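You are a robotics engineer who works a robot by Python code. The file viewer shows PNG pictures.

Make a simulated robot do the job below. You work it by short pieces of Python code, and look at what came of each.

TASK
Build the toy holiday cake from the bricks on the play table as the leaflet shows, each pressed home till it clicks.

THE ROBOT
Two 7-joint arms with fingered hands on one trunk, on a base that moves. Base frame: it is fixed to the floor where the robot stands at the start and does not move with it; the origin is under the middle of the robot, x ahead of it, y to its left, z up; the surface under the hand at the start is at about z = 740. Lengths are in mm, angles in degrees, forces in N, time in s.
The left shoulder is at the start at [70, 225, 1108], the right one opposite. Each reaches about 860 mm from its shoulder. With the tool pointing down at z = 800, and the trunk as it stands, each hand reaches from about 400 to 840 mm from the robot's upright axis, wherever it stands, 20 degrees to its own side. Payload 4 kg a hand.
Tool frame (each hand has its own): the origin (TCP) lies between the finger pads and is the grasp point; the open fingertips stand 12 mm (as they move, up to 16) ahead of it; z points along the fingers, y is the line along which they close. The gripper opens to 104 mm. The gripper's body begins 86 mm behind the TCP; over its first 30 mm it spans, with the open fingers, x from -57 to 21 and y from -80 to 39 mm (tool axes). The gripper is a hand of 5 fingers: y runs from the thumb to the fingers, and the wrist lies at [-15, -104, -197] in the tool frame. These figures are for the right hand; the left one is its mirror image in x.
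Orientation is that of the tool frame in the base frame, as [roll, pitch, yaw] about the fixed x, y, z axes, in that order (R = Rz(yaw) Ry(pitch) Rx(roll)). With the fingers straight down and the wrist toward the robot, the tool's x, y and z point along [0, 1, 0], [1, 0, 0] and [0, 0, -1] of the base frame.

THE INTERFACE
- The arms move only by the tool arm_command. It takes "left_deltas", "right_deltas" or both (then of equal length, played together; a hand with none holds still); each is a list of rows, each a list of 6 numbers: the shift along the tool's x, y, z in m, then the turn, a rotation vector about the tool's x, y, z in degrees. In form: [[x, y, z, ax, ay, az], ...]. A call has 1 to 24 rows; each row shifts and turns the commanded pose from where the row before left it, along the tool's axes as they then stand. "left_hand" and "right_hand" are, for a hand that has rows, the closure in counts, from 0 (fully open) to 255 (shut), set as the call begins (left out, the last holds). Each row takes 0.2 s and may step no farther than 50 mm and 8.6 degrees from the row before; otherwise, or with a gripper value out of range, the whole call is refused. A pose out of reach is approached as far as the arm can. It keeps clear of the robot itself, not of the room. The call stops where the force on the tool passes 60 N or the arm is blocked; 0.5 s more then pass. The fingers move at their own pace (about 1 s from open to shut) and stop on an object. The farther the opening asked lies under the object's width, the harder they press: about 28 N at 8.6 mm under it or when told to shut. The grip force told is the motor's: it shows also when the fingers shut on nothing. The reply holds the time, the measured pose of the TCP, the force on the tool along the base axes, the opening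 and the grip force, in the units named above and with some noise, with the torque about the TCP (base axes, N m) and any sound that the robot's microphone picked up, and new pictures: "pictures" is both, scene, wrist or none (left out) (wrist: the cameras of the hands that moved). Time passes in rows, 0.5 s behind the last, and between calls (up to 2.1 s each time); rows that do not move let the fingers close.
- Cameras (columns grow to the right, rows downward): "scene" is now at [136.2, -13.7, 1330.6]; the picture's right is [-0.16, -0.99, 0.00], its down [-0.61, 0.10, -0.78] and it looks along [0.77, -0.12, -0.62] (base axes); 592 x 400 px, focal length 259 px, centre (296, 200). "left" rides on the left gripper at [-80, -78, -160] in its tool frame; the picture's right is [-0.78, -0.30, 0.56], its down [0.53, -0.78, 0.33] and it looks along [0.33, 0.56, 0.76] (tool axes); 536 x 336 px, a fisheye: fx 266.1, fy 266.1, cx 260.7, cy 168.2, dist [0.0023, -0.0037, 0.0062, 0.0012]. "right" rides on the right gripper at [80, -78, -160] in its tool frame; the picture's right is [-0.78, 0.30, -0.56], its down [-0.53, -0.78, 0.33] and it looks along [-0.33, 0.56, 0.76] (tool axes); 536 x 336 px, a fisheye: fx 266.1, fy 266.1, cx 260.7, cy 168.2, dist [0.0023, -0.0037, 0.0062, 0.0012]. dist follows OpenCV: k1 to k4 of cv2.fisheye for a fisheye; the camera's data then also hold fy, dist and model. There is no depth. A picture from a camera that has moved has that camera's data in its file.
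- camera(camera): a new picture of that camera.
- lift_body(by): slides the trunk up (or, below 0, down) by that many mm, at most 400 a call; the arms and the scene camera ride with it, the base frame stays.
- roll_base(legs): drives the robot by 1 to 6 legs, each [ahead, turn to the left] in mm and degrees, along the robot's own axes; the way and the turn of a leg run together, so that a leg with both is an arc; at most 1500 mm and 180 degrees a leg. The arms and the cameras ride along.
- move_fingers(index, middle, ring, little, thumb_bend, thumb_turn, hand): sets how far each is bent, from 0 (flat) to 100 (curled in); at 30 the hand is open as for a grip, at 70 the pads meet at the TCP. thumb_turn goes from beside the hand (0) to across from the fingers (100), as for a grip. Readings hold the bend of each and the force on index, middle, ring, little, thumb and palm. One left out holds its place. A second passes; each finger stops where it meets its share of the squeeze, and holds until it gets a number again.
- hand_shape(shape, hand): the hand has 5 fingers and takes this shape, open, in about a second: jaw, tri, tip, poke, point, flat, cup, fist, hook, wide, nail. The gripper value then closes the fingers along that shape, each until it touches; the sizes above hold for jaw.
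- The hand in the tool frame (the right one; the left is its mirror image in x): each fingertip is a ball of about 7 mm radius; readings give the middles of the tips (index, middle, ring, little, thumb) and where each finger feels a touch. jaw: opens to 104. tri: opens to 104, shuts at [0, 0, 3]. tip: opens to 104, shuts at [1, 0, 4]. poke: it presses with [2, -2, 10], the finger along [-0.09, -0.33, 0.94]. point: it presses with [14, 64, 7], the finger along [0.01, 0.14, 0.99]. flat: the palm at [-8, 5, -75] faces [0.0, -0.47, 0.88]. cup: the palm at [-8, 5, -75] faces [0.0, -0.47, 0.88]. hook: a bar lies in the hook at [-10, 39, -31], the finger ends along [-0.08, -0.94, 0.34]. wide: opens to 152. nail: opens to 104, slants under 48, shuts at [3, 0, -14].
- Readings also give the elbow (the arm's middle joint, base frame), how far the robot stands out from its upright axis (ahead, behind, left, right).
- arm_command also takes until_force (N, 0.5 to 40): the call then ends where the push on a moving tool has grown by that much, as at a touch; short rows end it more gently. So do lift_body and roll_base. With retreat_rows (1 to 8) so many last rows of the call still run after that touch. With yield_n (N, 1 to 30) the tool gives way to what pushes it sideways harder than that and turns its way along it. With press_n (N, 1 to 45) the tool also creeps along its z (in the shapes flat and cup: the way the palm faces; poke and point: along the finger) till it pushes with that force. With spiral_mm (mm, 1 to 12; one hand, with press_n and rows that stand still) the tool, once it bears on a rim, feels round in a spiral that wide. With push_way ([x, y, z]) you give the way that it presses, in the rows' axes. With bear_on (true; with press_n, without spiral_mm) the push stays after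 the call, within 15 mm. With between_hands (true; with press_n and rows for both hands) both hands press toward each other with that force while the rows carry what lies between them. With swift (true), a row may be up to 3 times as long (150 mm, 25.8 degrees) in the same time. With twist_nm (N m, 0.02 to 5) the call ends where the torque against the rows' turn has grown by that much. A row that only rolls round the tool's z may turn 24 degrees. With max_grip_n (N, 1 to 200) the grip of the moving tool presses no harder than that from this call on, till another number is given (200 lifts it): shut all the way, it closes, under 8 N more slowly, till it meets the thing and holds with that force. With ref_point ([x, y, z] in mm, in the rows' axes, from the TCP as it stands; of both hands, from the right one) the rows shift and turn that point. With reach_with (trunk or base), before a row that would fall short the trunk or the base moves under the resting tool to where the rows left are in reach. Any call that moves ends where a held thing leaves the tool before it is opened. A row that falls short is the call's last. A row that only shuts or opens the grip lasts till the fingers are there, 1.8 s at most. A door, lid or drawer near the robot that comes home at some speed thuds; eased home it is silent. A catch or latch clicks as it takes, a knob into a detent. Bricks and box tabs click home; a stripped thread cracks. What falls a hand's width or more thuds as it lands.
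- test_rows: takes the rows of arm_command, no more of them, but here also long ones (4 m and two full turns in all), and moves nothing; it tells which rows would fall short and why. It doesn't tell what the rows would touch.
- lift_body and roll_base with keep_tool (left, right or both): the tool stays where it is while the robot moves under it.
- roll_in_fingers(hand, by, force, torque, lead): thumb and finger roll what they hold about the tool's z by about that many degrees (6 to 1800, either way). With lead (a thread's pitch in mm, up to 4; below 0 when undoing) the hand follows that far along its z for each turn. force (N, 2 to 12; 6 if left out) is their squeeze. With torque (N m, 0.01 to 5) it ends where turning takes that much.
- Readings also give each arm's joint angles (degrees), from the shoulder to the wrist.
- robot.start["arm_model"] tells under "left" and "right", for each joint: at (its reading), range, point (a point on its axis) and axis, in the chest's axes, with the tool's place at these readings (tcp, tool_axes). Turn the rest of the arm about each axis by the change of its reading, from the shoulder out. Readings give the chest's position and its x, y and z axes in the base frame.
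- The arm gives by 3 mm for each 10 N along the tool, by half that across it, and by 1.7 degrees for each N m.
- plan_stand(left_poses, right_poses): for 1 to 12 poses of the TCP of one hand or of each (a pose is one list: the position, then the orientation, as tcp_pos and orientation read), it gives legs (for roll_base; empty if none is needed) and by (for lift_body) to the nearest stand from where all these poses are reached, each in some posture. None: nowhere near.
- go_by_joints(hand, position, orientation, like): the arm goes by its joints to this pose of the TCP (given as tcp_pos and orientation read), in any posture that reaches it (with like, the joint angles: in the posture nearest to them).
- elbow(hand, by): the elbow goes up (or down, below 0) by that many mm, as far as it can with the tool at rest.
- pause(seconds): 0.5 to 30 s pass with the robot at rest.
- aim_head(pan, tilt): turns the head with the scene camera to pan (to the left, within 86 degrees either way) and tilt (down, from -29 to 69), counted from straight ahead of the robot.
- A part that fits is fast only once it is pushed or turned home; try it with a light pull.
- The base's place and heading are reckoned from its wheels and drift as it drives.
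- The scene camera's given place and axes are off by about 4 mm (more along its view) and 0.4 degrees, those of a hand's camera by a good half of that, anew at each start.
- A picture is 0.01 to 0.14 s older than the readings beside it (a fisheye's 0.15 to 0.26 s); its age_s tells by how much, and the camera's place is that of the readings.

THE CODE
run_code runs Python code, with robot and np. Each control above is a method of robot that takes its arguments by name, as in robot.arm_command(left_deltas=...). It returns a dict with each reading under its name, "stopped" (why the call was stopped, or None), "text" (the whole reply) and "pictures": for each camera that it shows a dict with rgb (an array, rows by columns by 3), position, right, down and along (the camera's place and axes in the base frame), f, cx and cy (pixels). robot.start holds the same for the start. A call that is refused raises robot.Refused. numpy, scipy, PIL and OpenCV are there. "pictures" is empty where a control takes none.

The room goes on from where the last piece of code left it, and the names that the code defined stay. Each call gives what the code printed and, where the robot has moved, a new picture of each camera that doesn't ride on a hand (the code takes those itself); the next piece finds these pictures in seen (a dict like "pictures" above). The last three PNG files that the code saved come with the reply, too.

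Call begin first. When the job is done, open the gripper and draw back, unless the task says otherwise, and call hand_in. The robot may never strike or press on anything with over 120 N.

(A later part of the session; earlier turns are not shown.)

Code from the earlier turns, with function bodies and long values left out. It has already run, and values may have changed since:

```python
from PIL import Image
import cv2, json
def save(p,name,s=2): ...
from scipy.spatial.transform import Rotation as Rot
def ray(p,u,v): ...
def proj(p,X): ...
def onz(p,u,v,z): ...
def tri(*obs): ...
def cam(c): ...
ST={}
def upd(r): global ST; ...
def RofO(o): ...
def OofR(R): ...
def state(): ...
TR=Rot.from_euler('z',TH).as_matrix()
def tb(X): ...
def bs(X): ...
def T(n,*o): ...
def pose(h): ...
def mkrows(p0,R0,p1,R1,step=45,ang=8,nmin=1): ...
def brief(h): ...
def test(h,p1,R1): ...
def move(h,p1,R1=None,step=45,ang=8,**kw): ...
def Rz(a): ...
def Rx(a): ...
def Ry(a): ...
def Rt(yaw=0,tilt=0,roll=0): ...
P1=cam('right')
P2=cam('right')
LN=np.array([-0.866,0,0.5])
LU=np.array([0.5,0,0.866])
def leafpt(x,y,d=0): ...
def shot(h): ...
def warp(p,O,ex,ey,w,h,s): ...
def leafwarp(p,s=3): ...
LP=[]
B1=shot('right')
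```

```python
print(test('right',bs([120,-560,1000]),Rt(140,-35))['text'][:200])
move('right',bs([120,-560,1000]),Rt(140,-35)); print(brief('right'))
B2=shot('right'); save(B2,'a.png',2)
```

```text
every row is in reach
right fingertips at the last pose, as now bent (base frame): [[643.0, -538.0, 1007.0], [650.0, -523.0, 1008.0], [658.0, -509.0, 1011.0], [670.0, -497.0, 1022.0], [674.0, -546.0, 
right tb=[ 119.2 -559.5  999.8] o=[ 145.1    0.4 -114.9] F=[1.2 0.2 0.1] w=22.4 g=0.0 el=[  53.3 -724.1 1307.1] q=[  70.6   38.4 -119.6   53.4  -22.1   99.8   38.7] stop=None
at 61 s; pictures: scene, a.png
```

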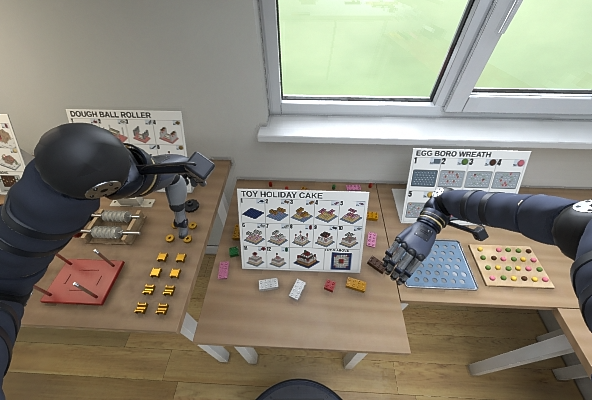

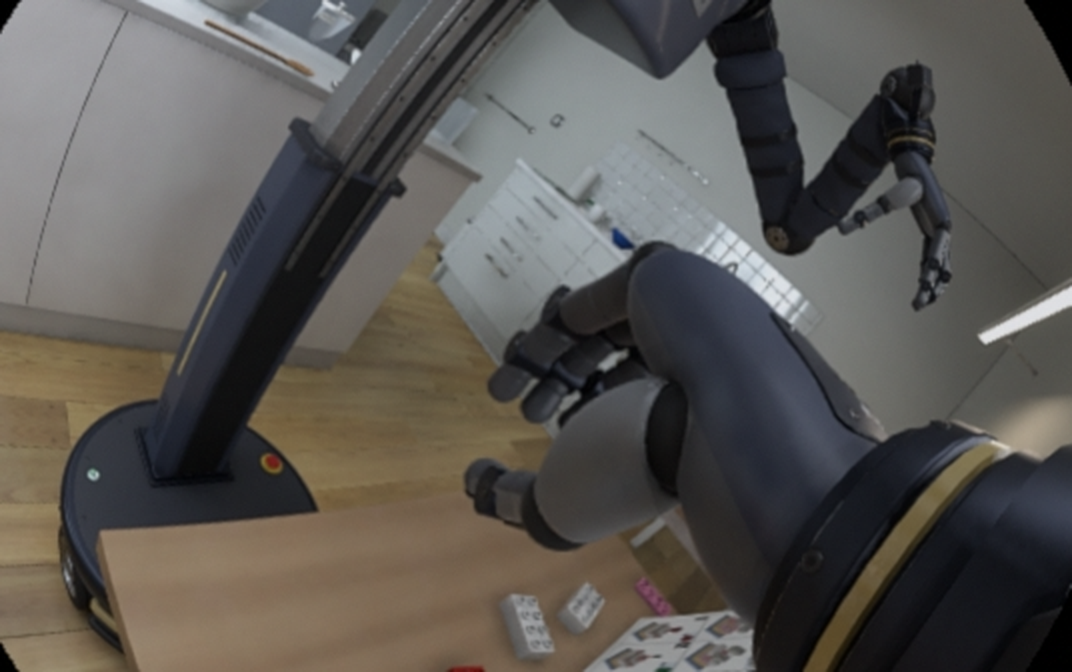

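```python
np.set_printoptions(precision=2,suppress=True,linewidth=160)
for p in LP[:5]:
    Rc=np.array([p['right'],p['down'],p['along']]).T
    print(p['R'].T@(p['position']-p['tcp']), Rot.from_matrix(p['R'].T@Rc).as_rotvec(degrees=True))
# hand mask for right cam (closed hand)
def handmask(poly):
    m=np.ones((336,536),np.uint8); cv2.fillPoly(m,[np.array(poly,np.int32)],0)
    yy,xx=np.mgrid[:336,:536]; m[np.hypot(xx-260.7,yy-168.2)>285]=0
    m[:3]=0;m[-3:]=0;m[:,:3]=0;m[:,-3:]=0
    return m
MR=handmask([(225,170),(265,130),(325,110),(400,140),(536,200),(536,336),(360,336),(330,290),(225,285)])
def leafw(p,mask,s=2):
    g=cv2.cvtColor(leafwarp(p,s),cv2.COLOR_RGB2GRAY)
    q=dict(p); q['rgb']=mask*255
    m=leafwarp(q,s)>200
    return g,m
def corr(PL,mask,s=2,hw=20,sr=22):
    W=[leafw(p,mask,s) for p in PL]
    obs=[]; pts=[]
    for y in range(40,600,36):
      for x in range(40,850,36):
        ok=[i for i,(g,m) in enumerate(W) if y-hw>=0 and m[y-hw:y+hw+1,x-hw:x+hw+1].all()]
        if len(ok)<3: continue
        X=leafpt(-10+x/s,310-y/s)
        ok.sort(key=lambda i:np.linalg.norm(PL[i]['position']-X))
        i0=ok[0]; t=W[i0][0][y-hw:y+hw+1,x-hw:x+hw+1]
        gx=cv2.Sobel(t.astype(np.float32),cv2.CV_32F,1,0);gy=cv2.Sobel(t.astype(np.float32),cv2.CV_32F,0,1)
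        ev=np.linalg.eigvalsh([[np.mean(gx*gx),np.mean(gx*gy)],[np.mean(gx*gy),np.mean(gy*gy)]])
        if ev[0]<250: continue
        o=[(i0,proj(PL[i0],X))]
        for i in ok[1:]:
            g=cv2.copyMakeBorder(W[i][0],60,60,60,60,cv2.BORDER_CONSTANT)
            c=cv2.matchTemplate(g[60+y-hw-sr:60+y+hw+sr+1,60+x-hw-sr:60+x+hw+sr+1],t,cv2.TM_CCOEFF_NORMED)
            _,mx,_,(u,v)=cv2.minMaxLoc(c)
            if mx<0.9 or min(u,v)==0 or max(u,v)==2*sr: continue
            du=0.5*(c[v,u-1]-c[v,u+1])/(c[v,u-1]-2*c[v,u]+c[v,u+1]); dv=0.5*(c[v-1,u]-c[v+1,u])/(c[v-1,u]-2*c[v,u]+c[v+1,u])
            o.append((i,proj(PL[i],leafpt(-10+(x+u+du-sr)/s,310-(y+v+dv-sr)/s))))
        if len(o)>=3:
            for i,uv in o: obs.append((len(pts),i,uv[0],uv[1]))
            pts.append([-10+x/s,310-y/s])
    return np.array(pts),np.array(obs)
pts,obs=corr(LP,MR); print(len(pts),len(obs),np.bincount(obs[:,1].astype(int)))
from scipy.optimize import least_squares
def adj(p,c,e=None):
    q=dict(p); Rc=np.array([p['right'],p['down'],p['along']]).T
    pos=p['position']+Rc@c[:3]; Rc=Rc@Rot.from_rotvec(np.radians(c[3:6])).as_matrix()
    if e is not None:
        Re=Rot.from_rotvec(np.radians(e[3:6])).as_matrix(); pos=p['tcp']+Re@(pos-p['tcp'])+e[:3]; Rc=Re@Rc
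    q['position']=pos;q['right'],q['down'],q['along']=Rc.T
    if len(c)>6: q['f']=p['f']*(1+c[6]/100); q['fy']=p['fy']*(1+c[6]/100); q['cx']=p['cx']+c[7]; q['cy']=p['cy']+c[8]
    return q
def calib(PL,pts,obs,nc=6,sp=0.3,sa=0.08):
    n=len(PL); pi=obs[:,0].astype(int); ii=obs[:,1].astype(int)
    def res(x,full=False):
        c=x[:nc]; pl=x[nc:nc+3]; E=x[nc+3:].reshape(n,6)
        N=Rot.from_rotvec(np.radians(pl[1])*TR@LU+np.radians(pl[2])*TR[:,1]).apply(TR@LN); O=leafpt(210,150,pl[0])
        Q=[adj(PL[i],c,E[i]) for i in range(n)]
        X=np.zeros((len(obs),3))
        for i in range(n):
            k=np.where(ii==i)[0]; q=Q[i]
            xx=(obs[k,2]-q['cx'])/q['f']; yy=(obs[k,3]-q['cy'])/q['fy']; td=np.hypot(xx,yy); t=td.copy(); kk=q['dist']
            for _ in range(5): t=td/(1+kk[0]*t**2+kk[1]*t**4+kk[2]*t**6+kk[3]*t**8)
            d=np.outer(xx*np.sin(t)/td,q['right'])+np.outer(yy*np.sin(t)/td,q['down'])+np.outer(np.cos(t),q['along'])
            X[k]=q['position']+d*(((O-q['position'])@N)/(d@N))[:,None]
        M=np.array([np.bincount(pi,X[:,j])/np.bincount(pi) for j in range(3)]).T
        r=np.zeros((len(obs),2))
        for i in range(n):
            k=np.where(ii==i)[0]; r[k]=proj(Q[i],M[pi[k]])-obs[k,2:]
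        if full: return r,E
        return np.r_[r.ravel()/0.25,(E[:,:3]/sp).ravel(),(E[:,3:]/sa).ravel(),c[:3]/3,c[3:6]/0.4]
    s=least_squares(res,np.zeros(nc+3+6*n),loss='soft_l1')
    r,E=res(s.x,True); cov=np.linalg.inv(s.jac.T@s.jac)
    print('c',s.x[:nc],'sd',np.sqrt(np.diag(cov))[:nc],'plane',s.x[nc:nc+3],'rms',np.sqrt((r**2).mean())); print(E)
    return s.x[:nc]
cR=calib(LP,pts,obs); calib(LP,pts,obs,9)
```

```text
[  78.97  -75.04 -159.53] [-38.65  38.5  143.59]
[  79.97  -78.04 -160.06] [-38.77  38.28 143.71]
[  81.36  -77.77 -161.64] [-38.71  38.23 143.7 ]
[  79.83  -78.16 -158.08] [-38.49  38.62 143.64]
[  81.01  -76.85 -159.97] [-38.68  38.5  143.69]
226 1348 [123 129  73  90 122 152 126 118 131 136 148]
c [ 1.15  1.36 -4.27 -0.09 -0.13 -0.04] sd [0.74 0.76 0.74 0.09 0.09 0.08] plane [7.17 0.43 0.05] rms 0.12324656953973522
[[-1.17  0.97 -1.46  0.06  0.01  0.02]
 [ 0.49  0.72  0.24  0.05 -0.01  0.01]
 [ 0.5  -0.28 -0.76  0.06 -0.04 -0.04]
 [-0.41 -0.32 -0.07  0.    0.02  0.  ]
 [-0.48  0.85  0.16 -0.01  0.03  0.04]
 [ 1.89 -0.85  0.76 -0.12  0.03 -0.04]
 [ 0.04 -0.43 -0.42 -0.04  0.02  0.07]
 [-0.09  0.19  0.19  0.01 -0.07  0.03]
 [ 0.02  1.38 -0.5   0.03 -0.02  0.11]
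 [ 0.04 -0.37  0.28 -0.06 -0.   -0.16]
 [-0.05 -0.13  0.2  -0.04 -0.02 -0.03]]
c [ 1.56  1.41 -4.   -0.18 -0.   -0.06 -0.12  0.74  0.65] sd [0.77 0.77 0.76 0.12 0.13 0.08 0.08 0.49 0.42] plane [7.36 0.52 0.05] rms 0.12252187377417023
[[-1.14  1.05 -1.44  0.05  0.01  0.02]
 [ 0.49  0.77  0.23  0.05 -0.01  0.02]
 [ 0.44 -0.27 -0.78  0.05 -0.04 -0.01]
 [-0.41 -0.31 -0.06  0.03  0.04  0.01]
 [-0.51  0.95  0.2  -0.03  0.02  0.05]
 [ 1.84 -0.77  0.83 -0.15  0.01 -0.04]
 [ 0.05 -0.43 -0.35 -0.06  0.01  0.05]
 [-0.08  0.2   0.2   0.01 -0.05 -0.01]
 [-0.02  1.4  -0.52  0.05 -0.    0.08]
 [ 0.04 -0.38  0.29 -0.06  0.   -0.12]
 [-0.   -0.15  0.12 -0.05 -0.02 -0.05]]
at 61 s; pictures: none, as the robot has not moved
```

```python
move('right',bs([120,-560,1000]),Rt(70,-10))
move('right',bs([130,-450,900]),Rt(10,0))
for i in range(8):
    r=upd(robot.pause(seconds=0.5)); rc=robot.camera(camera='right'); p=rc['pictures']['right']
    t,R=pose('right')
    print(r['clock'],t,np.array(r['right_orientation']),p['position'],R.T@(p['position']-t),np.array(r['chest position']),rc['taken'])
print(rc['text'])
```

```text
off 3.1 0.2  [110.0, -340.0]
trunk travel left (down, up): [-901.0, 39.0]
robot x, y, heading: [199.0, -423.9, 18.7]
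stands out: [505.0, 270.0, 518.0, 498.0]
chest position: [203.4, -424.7, 1407.3]
chest axes: [[0.9487, 0.3161, 0.0002], [-0.3161, 0.9487, 0.0004], [0.0, -0.0005, 1.0]]
head pan, tilt: [0.0, 49.9]
65.9 [ 641.7 -430.5  897.3] [179.9   0.3 115.6] [ 536.2 -389.5 1057.5] [  81.72  -77.15 -160.76] [ 202.8 -422.4 1405.5] 
66.4 [ 641.9 -430.5  897.3] [179.9   0.3 115.6] [ 536.4 -389.4 1057.5] [  81.81  -77.1  -160.77] [ 202.9 -422.2 1405.5] 
66.9 [ 641.9 -430.5  897.3] [179.9   0.3 115.6] [ 536.4 -389.5 1057.4] [  81.72  -77.15 -160.66] [ 202.9 -422.3 1405.5] 
67.5 [ 641.8 -430.6  897.3] [179.9   0.3 115.6] [ 536.4 -389.5 1057.4] [  81.77  -77.01 -160.66] [ 202.9 -422.4 1405.5] 
68.0 [ 641.8 -430.6  897.3] [179.9   0.3 115.6] [ 536.3 -389.5 1057.5] [  81.81  -77.1  -160.77] [ 202.9 -422.4 1405.5] 
68.5 [ 641.8 -430.6  897.3] [179.9   0.3 115.6] [ 536.3 -389.5 1057.5] [  81.81  -77.1  -160.77] [ 202.9 -422.4 1405.5] 
69.0 [ 641.8 -430.5  897.3] [179.9   0.3 115.6] [ 536.3 -389.5 1057.5] [  81.72  -77.15 -160.76] [ 202.9 -422.4 1405.5] 
69.5 [ 641.8 -430.6  897.3] [179.9   0.3 115.6] [ 536.3 -389.5 1057.5] [  81.81  -77.1  -160.77] [ 202.9 -422.4 1405.5] 
taken
at 69 s; pictures: scene
```

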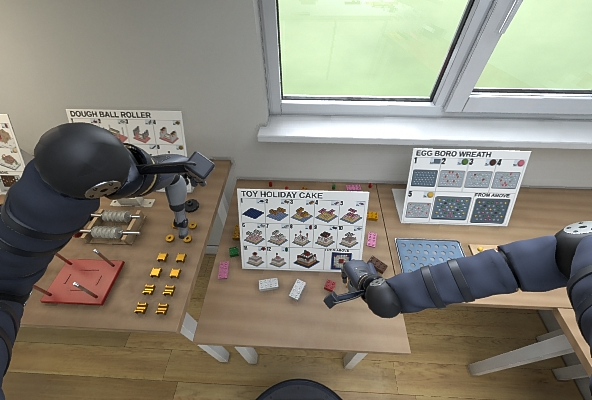

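```python
def orth(M):
    U,_,V=np.linalg.svd(M); return U@V
RCT={'right':Rot.from_matrix([p['R'].T@np.array([p['right'],p['down'],p['along']]).T for p in LP]).mean().as_matrix()}
PCT={'right':np.array([80,-78,-160.]),'left':np.array([-80,-78,-160.])}
print(RCT['right'].T, np.mean([p['R'].T@(p['position']-p['tcp']) for p in LP],0))
for p in LP:
    Rc=np.array([p['right'],p['down'],p['along']]).T
    print(p['position']-p['tcp']-p['R']@PCT['right'], Rot.from_matrix(Rc@(p['R']@RCT['right']).T).as_rotvec(degrees=True), tb(p['tcp']))
def fromtcp(p,h='right'):
    q=dict(p); q['position']=p['tcp']+p['R']@PCT[h]; q['right'],q['down'],q['along']=(p['R']@RCT[h]).T; return q
calib(LP,pts,obs,6,1.0,0.15)
calib([fromtcp(p) for p in LP],pts,obs,6,1.0,0.15)
```

```text
[[-0.78  0.3  -0.56]
 [-0.53 -0.78  0.33]
 [-0.33  0.56  0.76]] [  80.2   -77.92 -159.81]
[ 2.97 -0.24  1.08] [-0.04 -0.05  0.  ] [ 281.77 -482.87  909.2 ]
[-0.06 -0.05  0.03] [-0.06  0.08 -0.16] [ 282.98 -330.28  909.2 ]
[-0.96  1.15  1.53] [-0.07  0.12 -0.13] [ 304.46 -231.65  922.8 ]
[ 0.84  0.05 -1.74] [ 0.09 -0.07  0.09] [ 256.86 -250.66  856.9 ]
[0.7  1.25 0.56] [ 0.03 -0.04 -0.08] [ 321.53 -396.29  955.3 ]
[-1.63 -0.23 -1.79] [ 0.16 -0.06  0.14] [ 324.32 -468.69  963.1 ]
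[-0.65 -0.09  0.3 ] [ 0.05  0.03 -0.08] [ 313.25 -554.62  943.9 ]
[-0.65 -0.19 -0.9 ] [ 0.01  0.11 -0.01] [ 273.87 -551.93  878.6 ]
[-0.2  -0.74  0.4 ] [-0.06  0.08 -0.08] [ 244.   -453.04  850.4 ]
[ 0.53 -0.05 -0.13] [-0.11  0.03  0.18] [ 234.37 -400.33  937.4 ]
[-0.25  0.66 -0.88] [ 0.13 -0.06  0.16] [ 228.22 -452.35  942.5 ]
c [ 0.91  1.39 -3.49 -0.1  -0.1  -0.03] sd [1.59 1.65 1.73 0.15 0.15 0.14] plane [6.74 0.41 0.04] rms 0.12299453836918392
[[-1.36  0.95 -1.42  0.06 -0.    0.03]
 [ 0.47  0.58  0.3   0.05  0.    0.01]
 [ 0.55 -0.55 -0.75  0.07 -0.04 -0.04]
 [-0.33 -0.53  0.05 -0.    0.03  0.01]
 [-0.63  0.74  0.2  -0.02  0.04  0.03]
 [ 1.72 -0.97  0.83 -0.12  0.04 -0.04]
 [-0.12 -0.54 -0.44 -0.03  0.03  0.09]
 [-0.27  0.11  0.26  0.01 -0.07  0.03]
 [ 0.11  1.19 -0.43  0.06 -0.05  0.13]
 [ 0.11 -0.23  0.46 -0.06  0.   -0.17]
 [ 0.05 -0.33  0.41 -0.06 -0.01 -0.04]]
c [ 0.75 -0.15 -3.37 -0.08  0.01 -0.06] sd [1.67 1.6  1.71 0.15 0.17 0.15] plane [ 6.88  0.32 -0.04] rms 0.12294603901188589
[[ 1.5   0.7   0.05  0.02 -0.07  0.03]
 [ 0.16 -0.22  0.11 -0.    0.07 -0.15]
 [-0.67 -0.21  0.29  0.01  0.05 -0.15]
 [ 0.9  -0.36 -1.67  0.09 -0.04  0.09]
 [-0.11  1.77  0.86  0.01  0.   -0.04]
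 [-0.05 -0.56 -0.61  0.02 -0.02  0.09]
 [-0.96 -0.72  0.09 -0.    0.06  0.02]
 [-1.07 -0.05 -0.61  0.    0.03  0.02]
 [ 0.2  -0.15  0.01 -0.02  0.02  0.04]
 [ 0.07  0.04  0.74 -0.13 -0.01 -0.02]
 [ 0.22  0.66  0.12 -0.01 -0.06  0.08]]
at 69 s; pictures: none, as the robot has not moved
```

```python
def grip(h,c,n=1,**kw):
    return upd(robot.arm_command(**{h+'_deltas':[[0]*6]*n,h+'_hand':int(c)},**kw))
ims=[]
for sh in ['tri','tip','nail','jaw']:
    upd(robot.hand_shape(shape=sh,hand='right'))
    for c in (0,120,150,175,220,255):
        r=grip('right',c,2)
        print(sh,c,r['right_grip_width'],r['right_bend'],r['right_fingertips'])
        if c==175:
            upd(robot.pause(seconds=0.5))
            ims.append(np.asarray(cam('right')['rgb'])[90:320,190:420])
Image.fromarray(np.hstack(ims)).resize((230*4*2,460),Image.LANCZOS).save('a.png')
```

```text
tri 0 97.5 [31.0, 30.0, 95.0, 96.0, 34.0, 97.0] [[8.7, 56.4, 3.6], [-8.9, 59.0, 4.2], [-25.2, -7.1, -55.1], [-37.1, -8.3, -60.8], [0.0, -60.3, 0.8]]
tri 120 53.5 [49.0, 49.0, 95.0, 96.0, 50.0, 100.0] [[7.6, 33.4, 3.3], [-8.8, 34.0, 3.7], [-25.2, -7.1, -55.1], [-36.1, -8.2, -61.7], [0.0, -34.9, 3.5]]
tri 150 42.9 [53.0, 54.0, 95.0, 96.0, 53.0, 100.0] [[8.0, 27.6, 4.5], [-9.0, 27.8, 2.5], [-25.2, -7.1, -55.1], [-36.1, -8.2, -61.7], [-0.2, -28.9, 2.9]]
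tri 175 33.5 [57.0, 58.0, 95.0, 96.0, 56.0, 100.0] [[8.9, 23.0, 3.8], [-8.8, 23.0, 3.9], [-25.2, -7.1, -55.1], [-36.1, -8.2, -61.7], [0.0, -24.5, 3.6]]
tri 220 13.3 [64.0, 65.0, 95.0, 96.0, 65.0, 100.0] [[8.8, 14.3, 3.9], [-9.0, 13.8, 3.2], [-25.2, -7.1, -55.1], [-37.0, -8.7, -62.2], [-0.6, -14.9, 2.9]]
tri 255 0.0 [71.0, 73.0, 98.0, 99.0, 73.0, 100.0] [[9.3, 0.9, 3.2], [-9.7, -1.7, 1.9], [-25.0, -7.4, -58.5], [-35.3, -8.1, -64.7], [0.7, 3.9, -0.3]]
tip 0 95.1 [32.0, 93.0, 95.0, 96.0, 33.0, 97.0] [[-0.3, 54.9, 3.2], [-9.1, -3.5, -46.7], [-24.5, -6.8, -54.1], [-36.2, -7.4, -62.0], [0.3, -58.6, 2.0]]
tip 120 52.4 [49.0, 93.0, 95.0, 96.0, 51.0, 100.0] [[-0.2, 33.2, 3.9], [-9.1, -3.5, -46.7], [-24.5, -6.8, -54.1], [-35.7, -7.8, -61.9], [-0.1, -36.4, 2.7]]
tip 150 41.6 [54.0, 93.0, 95.0, 96.0, 55.0, 100.0] [[-0.3, 27.7, 4.4], [-9.1, -3.5, -46.7], [-24.5, -6.8, -54.1], [-36.6, -8.9, -61.8], [0.7, -29.2, 2.7]]
tip 175 30.7 [56.0, 93.0, 95.0, 96.0, 58.0, 100.0] [[-0.3, 24.2, 3.9], [-9.1, -3.5, -46.7], [-24.5, -6.8, -54.1], [-35.9, -7.5, -61.5], [0.4, -24.1, 3.1]]
tip 220 12.2 [64.0, 93.0, 95.0, 96.0, 65.0, 100.0] [[0.7, 13.8, 3.4], [-9.1, -3.5, -46.7], [-24.5, -6.8, -54.1], [-35.9, -7.5, -61.5], [-0.3, -15.5, 3.1]]
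tip 255 0.0 [71.0, 95.0, 97.0, 98.0, 70.0, 100.0] [[2.8, 2.1, 4.2], [-8.1, -4.2, -49.8], [-24.9, -7.1, -57.7], [-35.9, -7.0, -64.5], [-1.8, -4.5, 2.6]]
nail 0 97.3 [30.0, 93.0, 95.0, 96.0, 35.0, 98.0] [[-0.3, 58.4, 1.9], [-9.1, -4.0, -47.3], [-24.5, -7.0, -55.9], [-36.0, -9.0, -62.1], [-0.4, -58.9, 1.2]]
nail 120 55.1 [54.0, 93.0, 95.0, 96.0, 38.0, 100.0] [[0.3, 33.5, -7.6], [-9.1, -4.0, -47.3], [-24.6, -7.3, -55.2], [-35.5, -8.1, -61.7], [1.6, -34.9, -10.3]]
nail 150 43.4 [62.0, 93.0, 95.0, 96.0, 41.0, 100.0] [[0.8, 28.9, -14.5], [-9.1, -4.0, -47.3], [-24.6, -7.3, -55.2], [-35.5, -8.1, -61.7], [1.9, -29.0, -14.9]]
nail 175 32.7 [69.0, 93.0, 95.0, 96.0, 50.0, 100.0] [[2.4, 24.8, -13.9], [-9.1, -4.0, -47.3], [-24.6, -7.3, -55.2], [-36.9, -7.6, -61.9], [2.4, -23.3, -14.9]]
nail 220 14.6 [73.0, 93.0, 95.0, 96.0, 50.0, 100.0] [[2.5, 13.7, -13.8], [-9.1, -4.0, -47.3], [-24.6, -7.3, -55.2], [-36.0, -8.6, -60.9], [2.2, -15.2, -15.0]]
nail 255 0.0 [77.0, 95.0, 96.0, 98.0, 51.0, 100.0] [[4.0, 2.8, -13.4], [-8.6, -4.2, -50.4], [-24.8, -6.9, -57.4], [-35.8, -7.8, -64.2], [1.8, -6.1, -14.8]]
jaw 0 104.0 [30.0, 30.0, 30.0, 31.0, 33.0, 97.0] [[6.5, 57.7, 3.0], [-11.0, 58.6, 3.5], [-26.9, 59.1, 0.8], [-42.7, 55.8, -19.0], [-0.1, -59.0, 1.7]]
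jaw 120 54.8 [49.0, 49.0, 49.0, 49.0, 49.0, 100.0] [[5.8, 35.7, 4.1], [-11.0, 34.6, 4.2], [-27.2, 35.0, -0.6], [-42.5, 36.7, -12.2], [-0.3, -34.9, 3.2]]
jaw 150 42.7 [54.0, 54.0, 53.0, 53.0, 54.0, 100.0] [[5.7, 27.7, 4.3], [-10.5, 28.1, 3.7], [-27.2, 28.6, 0.0], [-42.4, 31.2, -11.8], [-0.1, -29.0, 2.6]]
jaw 175 33.2 [58.0, 57.0, 57.0, 57.0, 58.0, 100.0] [[6.0, 23.2, 4.1], [-10.7, 23.0, 4.3], [-27.0, 23.6, -0.2], [-43.4, 26.3, -12.2], [-0.1, -22.8, 3.5]]
jaw 220 15.0 [65.0, 65.0, 65.0, 64.0, 65.0, 100.0] [[6.2, 13.5, 4.1], [-11.3, 14.2, 3.4], [-26.9, 15.7, -0.4], [-43.7, 16.7, -11.6], [0.8, -14.4, 2.5]]
jaw 255 0.0 [70.0, 71.0, 71.0, 71.0, 72.0, 100.0] [[6.1, 3.3, 3.3], [-10.6, 2.6, 3.4], [-27.0, 4.2, -0.4], [-42.9, 5.2, -11.6], [-1.1, 1.2, 0.8]]
at 104 s; pictures: scene, a.png
```

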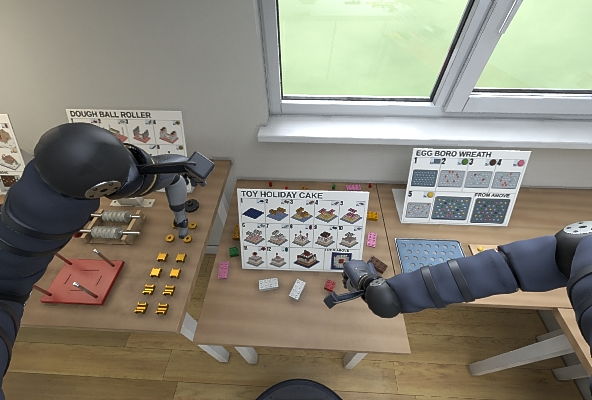

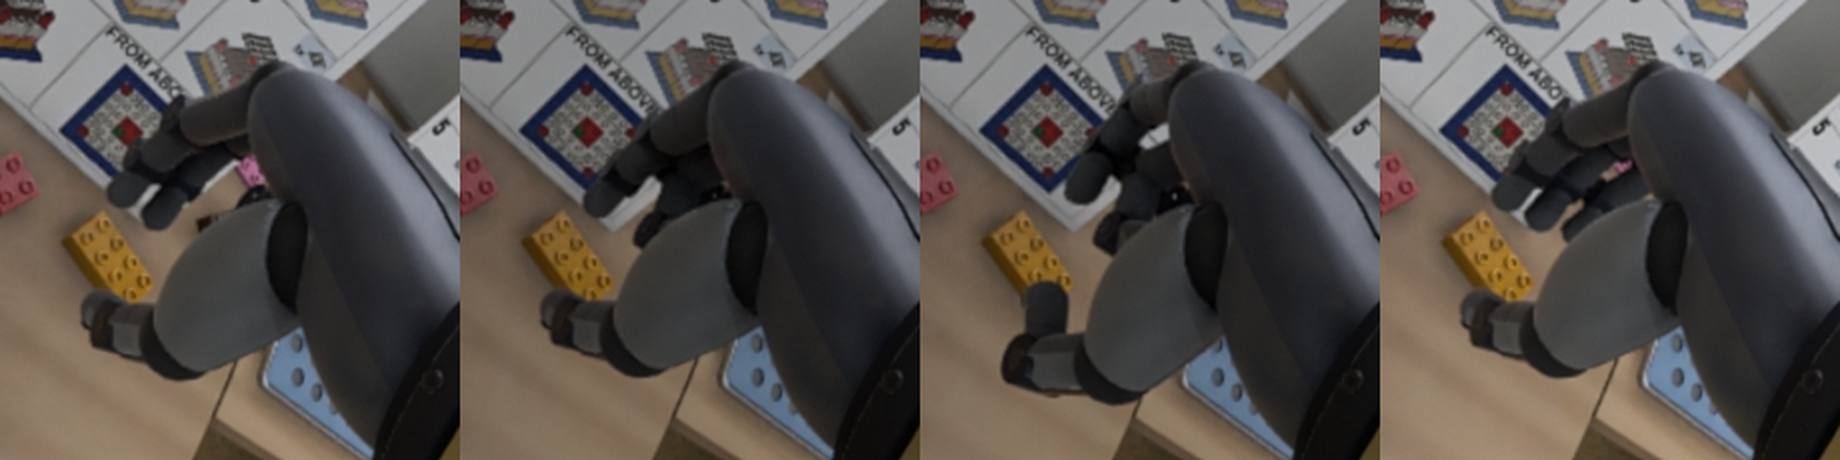

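```python
upd(robot.hand_shape(shape='tri',hand='right'))
grip('right',150)
def shot(h,wait=0.6):
    upd(robot.pause(seconds=wait))
    p=dict(cam(h)); p['tcp'],p['R']=pose(h); p['hand']=h; p['tips']=np.array(ST[h+'_fingertips'])
    p['raw']=(p['position'].copy(),np.array([p['right'],p['down'],p['along']]).T)
    return fix(p)
CC={'right':np.array([0.85,0.6,-3.4,-0.09,-0.05,-0.04]),'left':np.zeros(6)}
RCT['left']=(np.diag([-1,1,1.])@RCT['right'])@np.diag([-1,1,1.])
def fix(p):
    h=p['hand']; q=dict(p); pos,Rc=p['raw']
    pos2=p['tcp']+p['R']@PCT[h]; Rc2=p['R']@RCT[h]
    q['position']=(pos+pos2)/2; Rm=orth(Rc+Rc2); q['right'],q['down'],q['along']=Rm.T
    # best estimate of tool pose consistent with this camera pose
    q['Rt']=Rm@RCT[h].T; q['pt']=q['position']-q['Rt']@PCT[h]
    return adj(q,CC[h])
FP=[]
for a,b,z,yaw in [(190,-560,800,0),(190,-440,800,0),(180,-330,800,0)]:
    move('right',bs([a,b,z]),Rt(yaw,0)); FP.append(shot('right')); print(brief('right'))
for i in range(3): save(FP[i],'abc'[i]+'.png',3)
```

```text
off 4.0 0.2 [160.0, -140.0]
trunk travel left (down, up): [-901.0, 39.0]
robot x, y, heading: [199.0, -423.9, 18.7]
stands out: [533.0, 270.0, 518.0, 508.0]
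chest position: [202.6, -422.3, 1405.0]
chest axes: [[0.9487, 0.3161, 0.0], [-0.3161, 0.9487, -0.0002], [-0.0001, 0.0002, 1.0]]
head pan, tilt: [0.0, 49.9]
right tb=[ 191.73 -556.21  800.5 ] o=[179.9  -0.2 105.2] F=[-0.5 -0.6  0.6] w=42.8 g=0.0 el=[   5.49 -743.19 1247.1 ] q=[  54.6   41.2 -119.8   83.7   -3.3  -41.3  117.3] stop=None
off 4.0 0.4 0.0, -140.0]
trunk travel left (down, up): [-901.0, 39.0]
robot x, y, heading: [199.0, -423.9, 18.7]
stands out: [537.0, 270.0, 519.0, 437.0]
chest position: [203.8, -422.6, 1406.8]
chest axes: [[0.9487, 0.3161, -0.0003], [-0.3161, 0.9487, -0.0005], [0.0001, 0.0006, 1.0]]
head pan, tilt: [0.0, 49.9]
right tb=[ 187.37 -442.53  800.1 ] o=[179.9   0.2 105.2] F=[ 0.  -0.6  0.2] w=42.8 g=0.0 el=[  34.32 -667.72 1220.7 ] q=[  53.9   26.6 -118.6   81.5    4.8  -52.5  114.8] stop=None
off 3.5 0.3 .0, -130.0]
trunk travel left (down, up): [-901.0, 39.0]
robot x, y, heading: [199.0, -423.9, 18.7]
stands out: [538.0, 270.0, 519.0, 352.0]
chest position: [203.7, -422.6, 1406.4]
chest axes: [[0.9487, 0.3161, -0.0001], [-0.3161, 0.9487, -0.0005], [-0.0001, 0.0006, 1.0]]
head pan, tilt: [0.0, 49.9]
right tb=[ 182.23 -332.47  801.  ] o=[-179.9    0.1  105.2] F=[-0.1  0.  -0.7] w=42.8 g=0.0 el=[  40.14 -583.16 1198.2 ] q=[  51.6   11.7 -115.5   73.1   10.7  -58.6  112. ] stop=None
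at 112 s; pictures: scene, a.png, b.png, c.png
```

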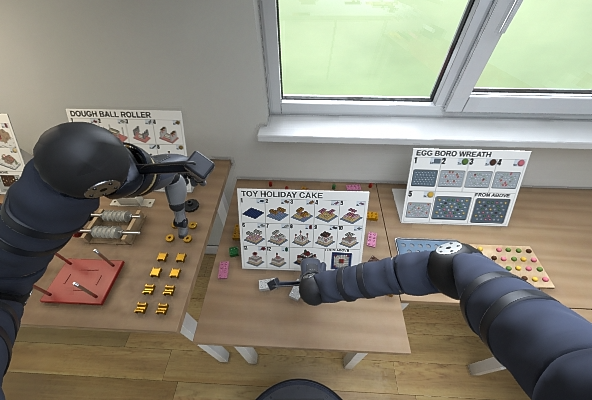

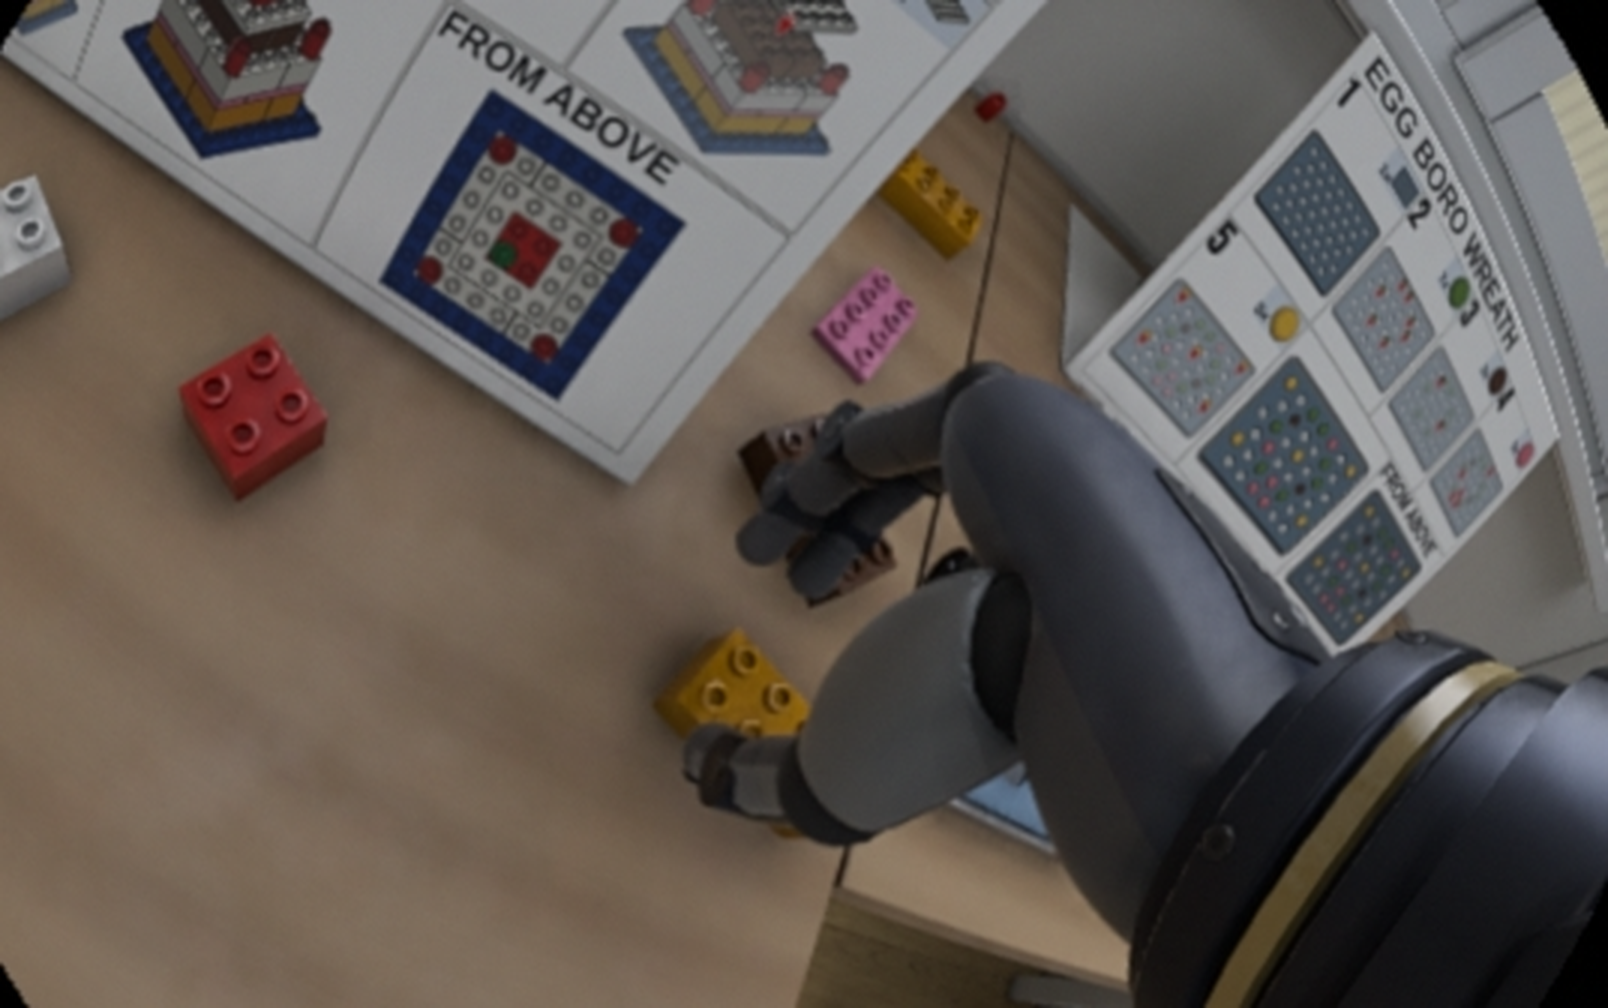

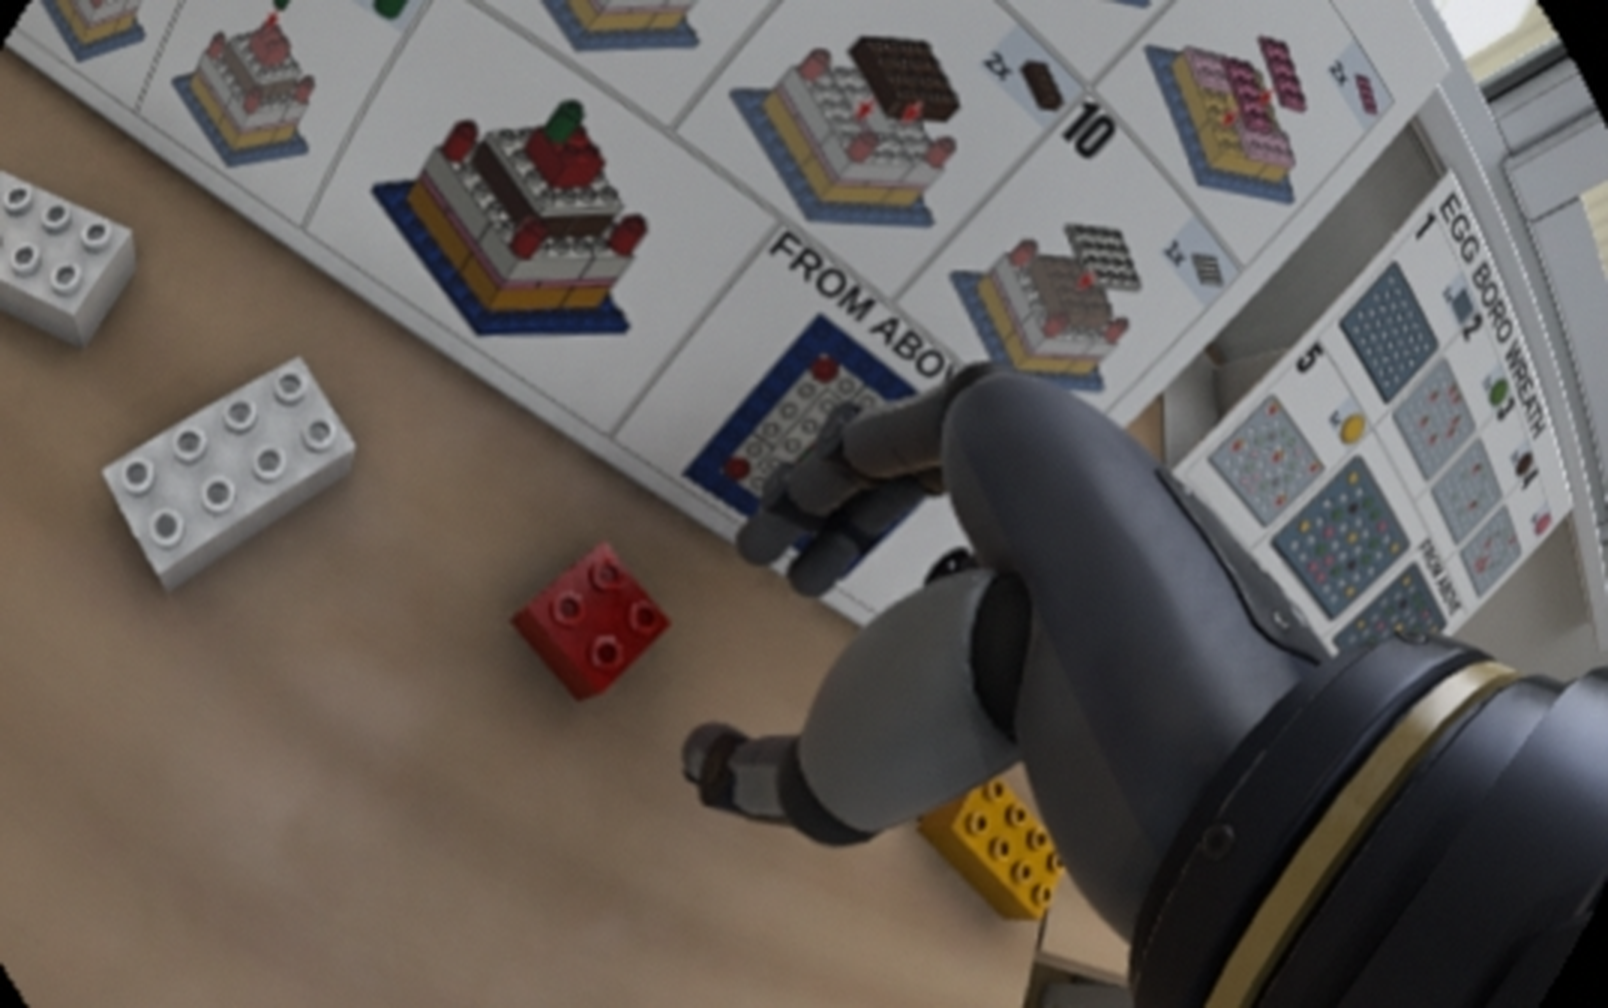

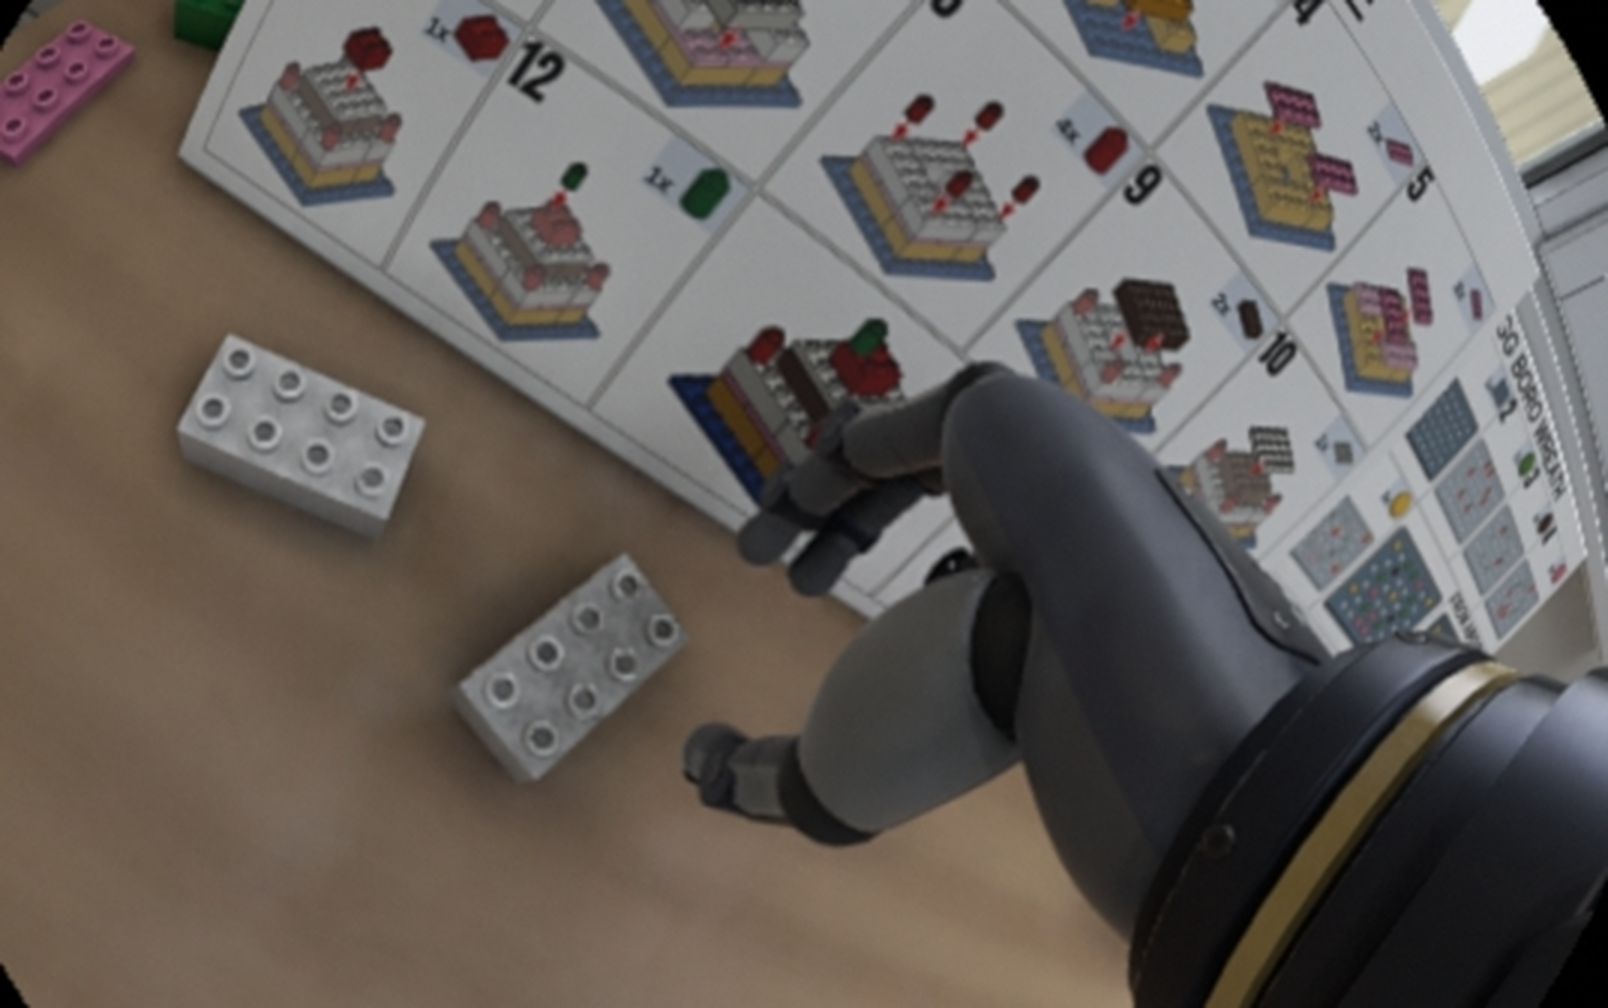

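```python
a1=[(135,473),(188,441),(239,411),(289,384),(166,526),(218,493),(268,461),(319,431)]
a2=[(502,689),(546,651),(588,617),(627,585),(541,737),(584,700),(624,663),(664,629)]
def px(u,s=3): return (u+0.5)/s-0.5
X=[]
for u,v in zip(a1,a2):
    x,e=tri((FP[1],px(u[0]),px(u[1])),(FP[2],px(v[0]),px(v[1]))); X.append(x); print(tb(x),e)
X=np.array(X); print(np.linalg.norm(X[3]-X[0])/3,np.linalg.norm(X[7]-X[4])/3,np.linalg.norm(X[:4]-X[4:],axis=1))
x,e=tri((FP[1],px(167),px(593)),(FP[2],px(524),px(783))); print(tb(x),e)
x,e=tri((FP[0],px(238),px(499)),(FP[1],px(585),px(700))); print(tb(x),e)
move('right',bs([90,-400,775]),Rt(0,0)); upd(robot.pause(seconds=0.5)); print(brief('right'))
r=upd(robot.arm_command(right_deltas=[[0,0,0.002,0,0,0]]*20,until_force=3)); print(r['text'])
upd(robot.pause(seconds=0.5)); print(brief('right'),ST['right_fingertips'],ST['right_finger forces'])
move('right',pose('right')[0]+[0,0,60])
```

```text
[ 150.78 -285.25  763.14] [0.1, 0.1]
[ 165.97 -291.47  762.31] [0.1, 0.1]
[ 180.5  -297.79  762.52] [0.0, 0.0]
[ 195.11 -304.07  762.08] [0.1, 0.0]
[ 144.9  -300.07  761.95] [0.0, 0.0]
[ 159.49 -306.53  762.1 ] [0.1, 0.1]
[ 174.15 -312.54  762.3 ] [0.1, 0.0]
[ 188.78 -319.1   762.98] [0.1, 0.1]
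16.05844534321623 15.946999066480215 [15.99 16.39 16.06 16.33]
[ 134.07 -305.29  744.18] [0.5, 0.5]
[ 169.86 -421.25  743.96] [0.2, 0.2]
right tb=[  88.99 -398.92  775.1 ] o=[-179.9    0.1  105.1] F=[0.1 0.5 0. ] w=42.8 g=0.1 el=[  11.97 -644.09 1176.6 ] q=[  45.4   21.9 -120.7   86.5   -2.8  -65.2  122.2] stop=None
clock: 116.4
left_tcp_pos: [550.2, -106.0, 1247.7]
left_orientation: [179.9, 0.0, 108.4]
left_wrist_force: [0.6, -1.0, -0.3]
left_ft_torque: [0.0, -0.02, 0.03]
left_grip_width: 103.7
left_grip_force: 0.1
left_shape: jaw
left_bend: [30.0, 30.0, 30.0, 30.0, 30.0, 97.0]
left_finger forces: [0.0, 0.0, 0.0, 0.0, 0.0, 0.1]
left_fingertips: [[-6.0, 57.7, 2.7], [10.7, 59.2, 4.3], [27.8, 60.2, 0.0], [43.8, 57.1, -18.8], [-0.2, -58.8, 2.4]]
left_joint angles: [47.8, 42.7, -31.6, 139.7, 47.4, -115.4, 58.0]
left_elbow: [315.6, 77.6, 1249.8]
right_tcp_pos: [590.6, -389.6, 752.8]
right_orientation: [-179.8, 0.0, 105.2]
right_wrist_force: [0.0, -0.3, 1.0]
right_ft_torque: [0.01, 0.0, -0.01]
right_grip_width: 42.8
right_grip_force: 0.1
right_shape: tri
right_bend: [53.0, 53.0, 95.0, 96.0, 54.0, 100.0]
right_finger forces: [0.0, 0.0, 0.0, 0.0, 0.5, 0.0]
right_fingertips: [[9.1, 28.6, 4.0], [-9.3, 28.3, 3.3], [-24.5, -7.9, -56.6], [-36.8, -8.8, -62.0], [0.3, -29.6, 3.2]]
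right_touch: [-, -, -, -, [4.2, -33.1, 11.8]]
right_joint angles: [43.5, 19.6, -121.1, 80.8, -3.6, -62.3, 123.6]
right_elbow: [568.3, -638.1, 1169.9]
right joints allow a turn about the tool's z of: [130.0, -350.0]
trunk travel left (down, up): [-901.0, 39.0]
robot x, y, heading: [199.0, -423.9, 18.7]
stands out: [505.0, 270.0, 518.0, 399.0]
chest position: [203.8, -422.8, 1405.3]
chest axes: [[0.9487, 0.3161, -0.0001], [-0.3161, 0.9487, 0.0], [0.0001, 0.0, 1.0]]
head pan, tilt: [0.0, 49.9]
stopped in row 13 (right hand): the force on the tool changed by as much as was asked; the commanded pose now lies on the row's line, as far along as the tool got
right tb=[  90.52 -396.75  752.9 ] o=[-179.8    0.   105.2] F=[ 1.  -0.6  0.3] w=43.3 g=0.1 el=[   8.23 -631.97 1166.1 ] q=[  43.5   19.7 -121.1   80.8   -3.7  -62.3  123.6] stop=None [[9.1, 28.6, 4.0], [-9.3, 28.3, 3.3], [-24.5, -7.9, -56.6], [-36.8, -8.8, -62.0], [0.3, -29.6, 3.2]] [0.0, 0.0, 0.0, 0.0, 0.0, 0.0]
at 119 s; pictures: scene
```

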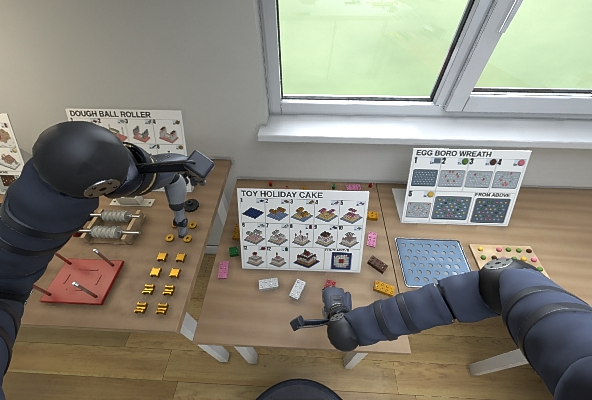

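```python
from PIL import ImageDraw
def top(p,a0,a1,b0,b1,z,s=2,grid=50):
    # picture: up = +a, right = -b
    im=warp(p,bs([a1,b1,z]),-TR[:,1],-TR[:,0],b1-b0,a1-a0,s)
    im=Image.fromarray(im); d=ImageDraw.Draw(im)
    if grid:
        for a in range(int(np.ceil(a0/grid))*grid,int(a1)+1,grid):
            d.line([(0,(a1-a)*s),(im.width,(a1-a)*s)],fill=(0,255,255),width=1); d.text((2,(a1-a)*s+2),str(a),fill=(255,255,0))
        for b in range(int(np.ceil(b0/grid))*grid,int(b1)+1,grid):
            d.line([((b1-b)*s,0),((b1-b)*s,im.height)],fill=(0,255,255),width=1); d.text(((b1-b)*s+2,2),str(b),fill=(255,255,0))
    return im
A_=adj(P1,CC['right']);B_=adj(P2,CC['right'])
top(A_,300,750,-800,50,755).save('a.png'); top(B_,300,750,-800,50,755).save('b.png')
for n,u,v in [('sill TL',(164,20),(378,150)),('sill low',(162,47),(377,179)),('tabBL',(105,192),(224,272)),('Ltab',(88,72),(218,160)),('gusset',(357,815),(555,907)),('foot',(476,857),(661,935))]:
    x,e=tri((A_,px(u[0]),px(u[1])),(B_,px(v[0]),px(v[1]))); print(n,tb(x),e)
```

```text
sill TL [ 644.88 -129.99 1014.44] [0.6, 0.6]
sill low [ 638.48 -136.7  1005.07] [0.4, 0.4]
tabBL [694.57   8.21 740.72] [0.6, 0.7]
Ltab [693.4   13.69 865.65] [1.4, 1.5]
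gusset [ 424.41 -432.25  753.72] [0.3, 0.3]
foot [ 434.96 -514.06  751.05] [0.6, 0.6]
at 119 s; pictures: a.png, b.png
```

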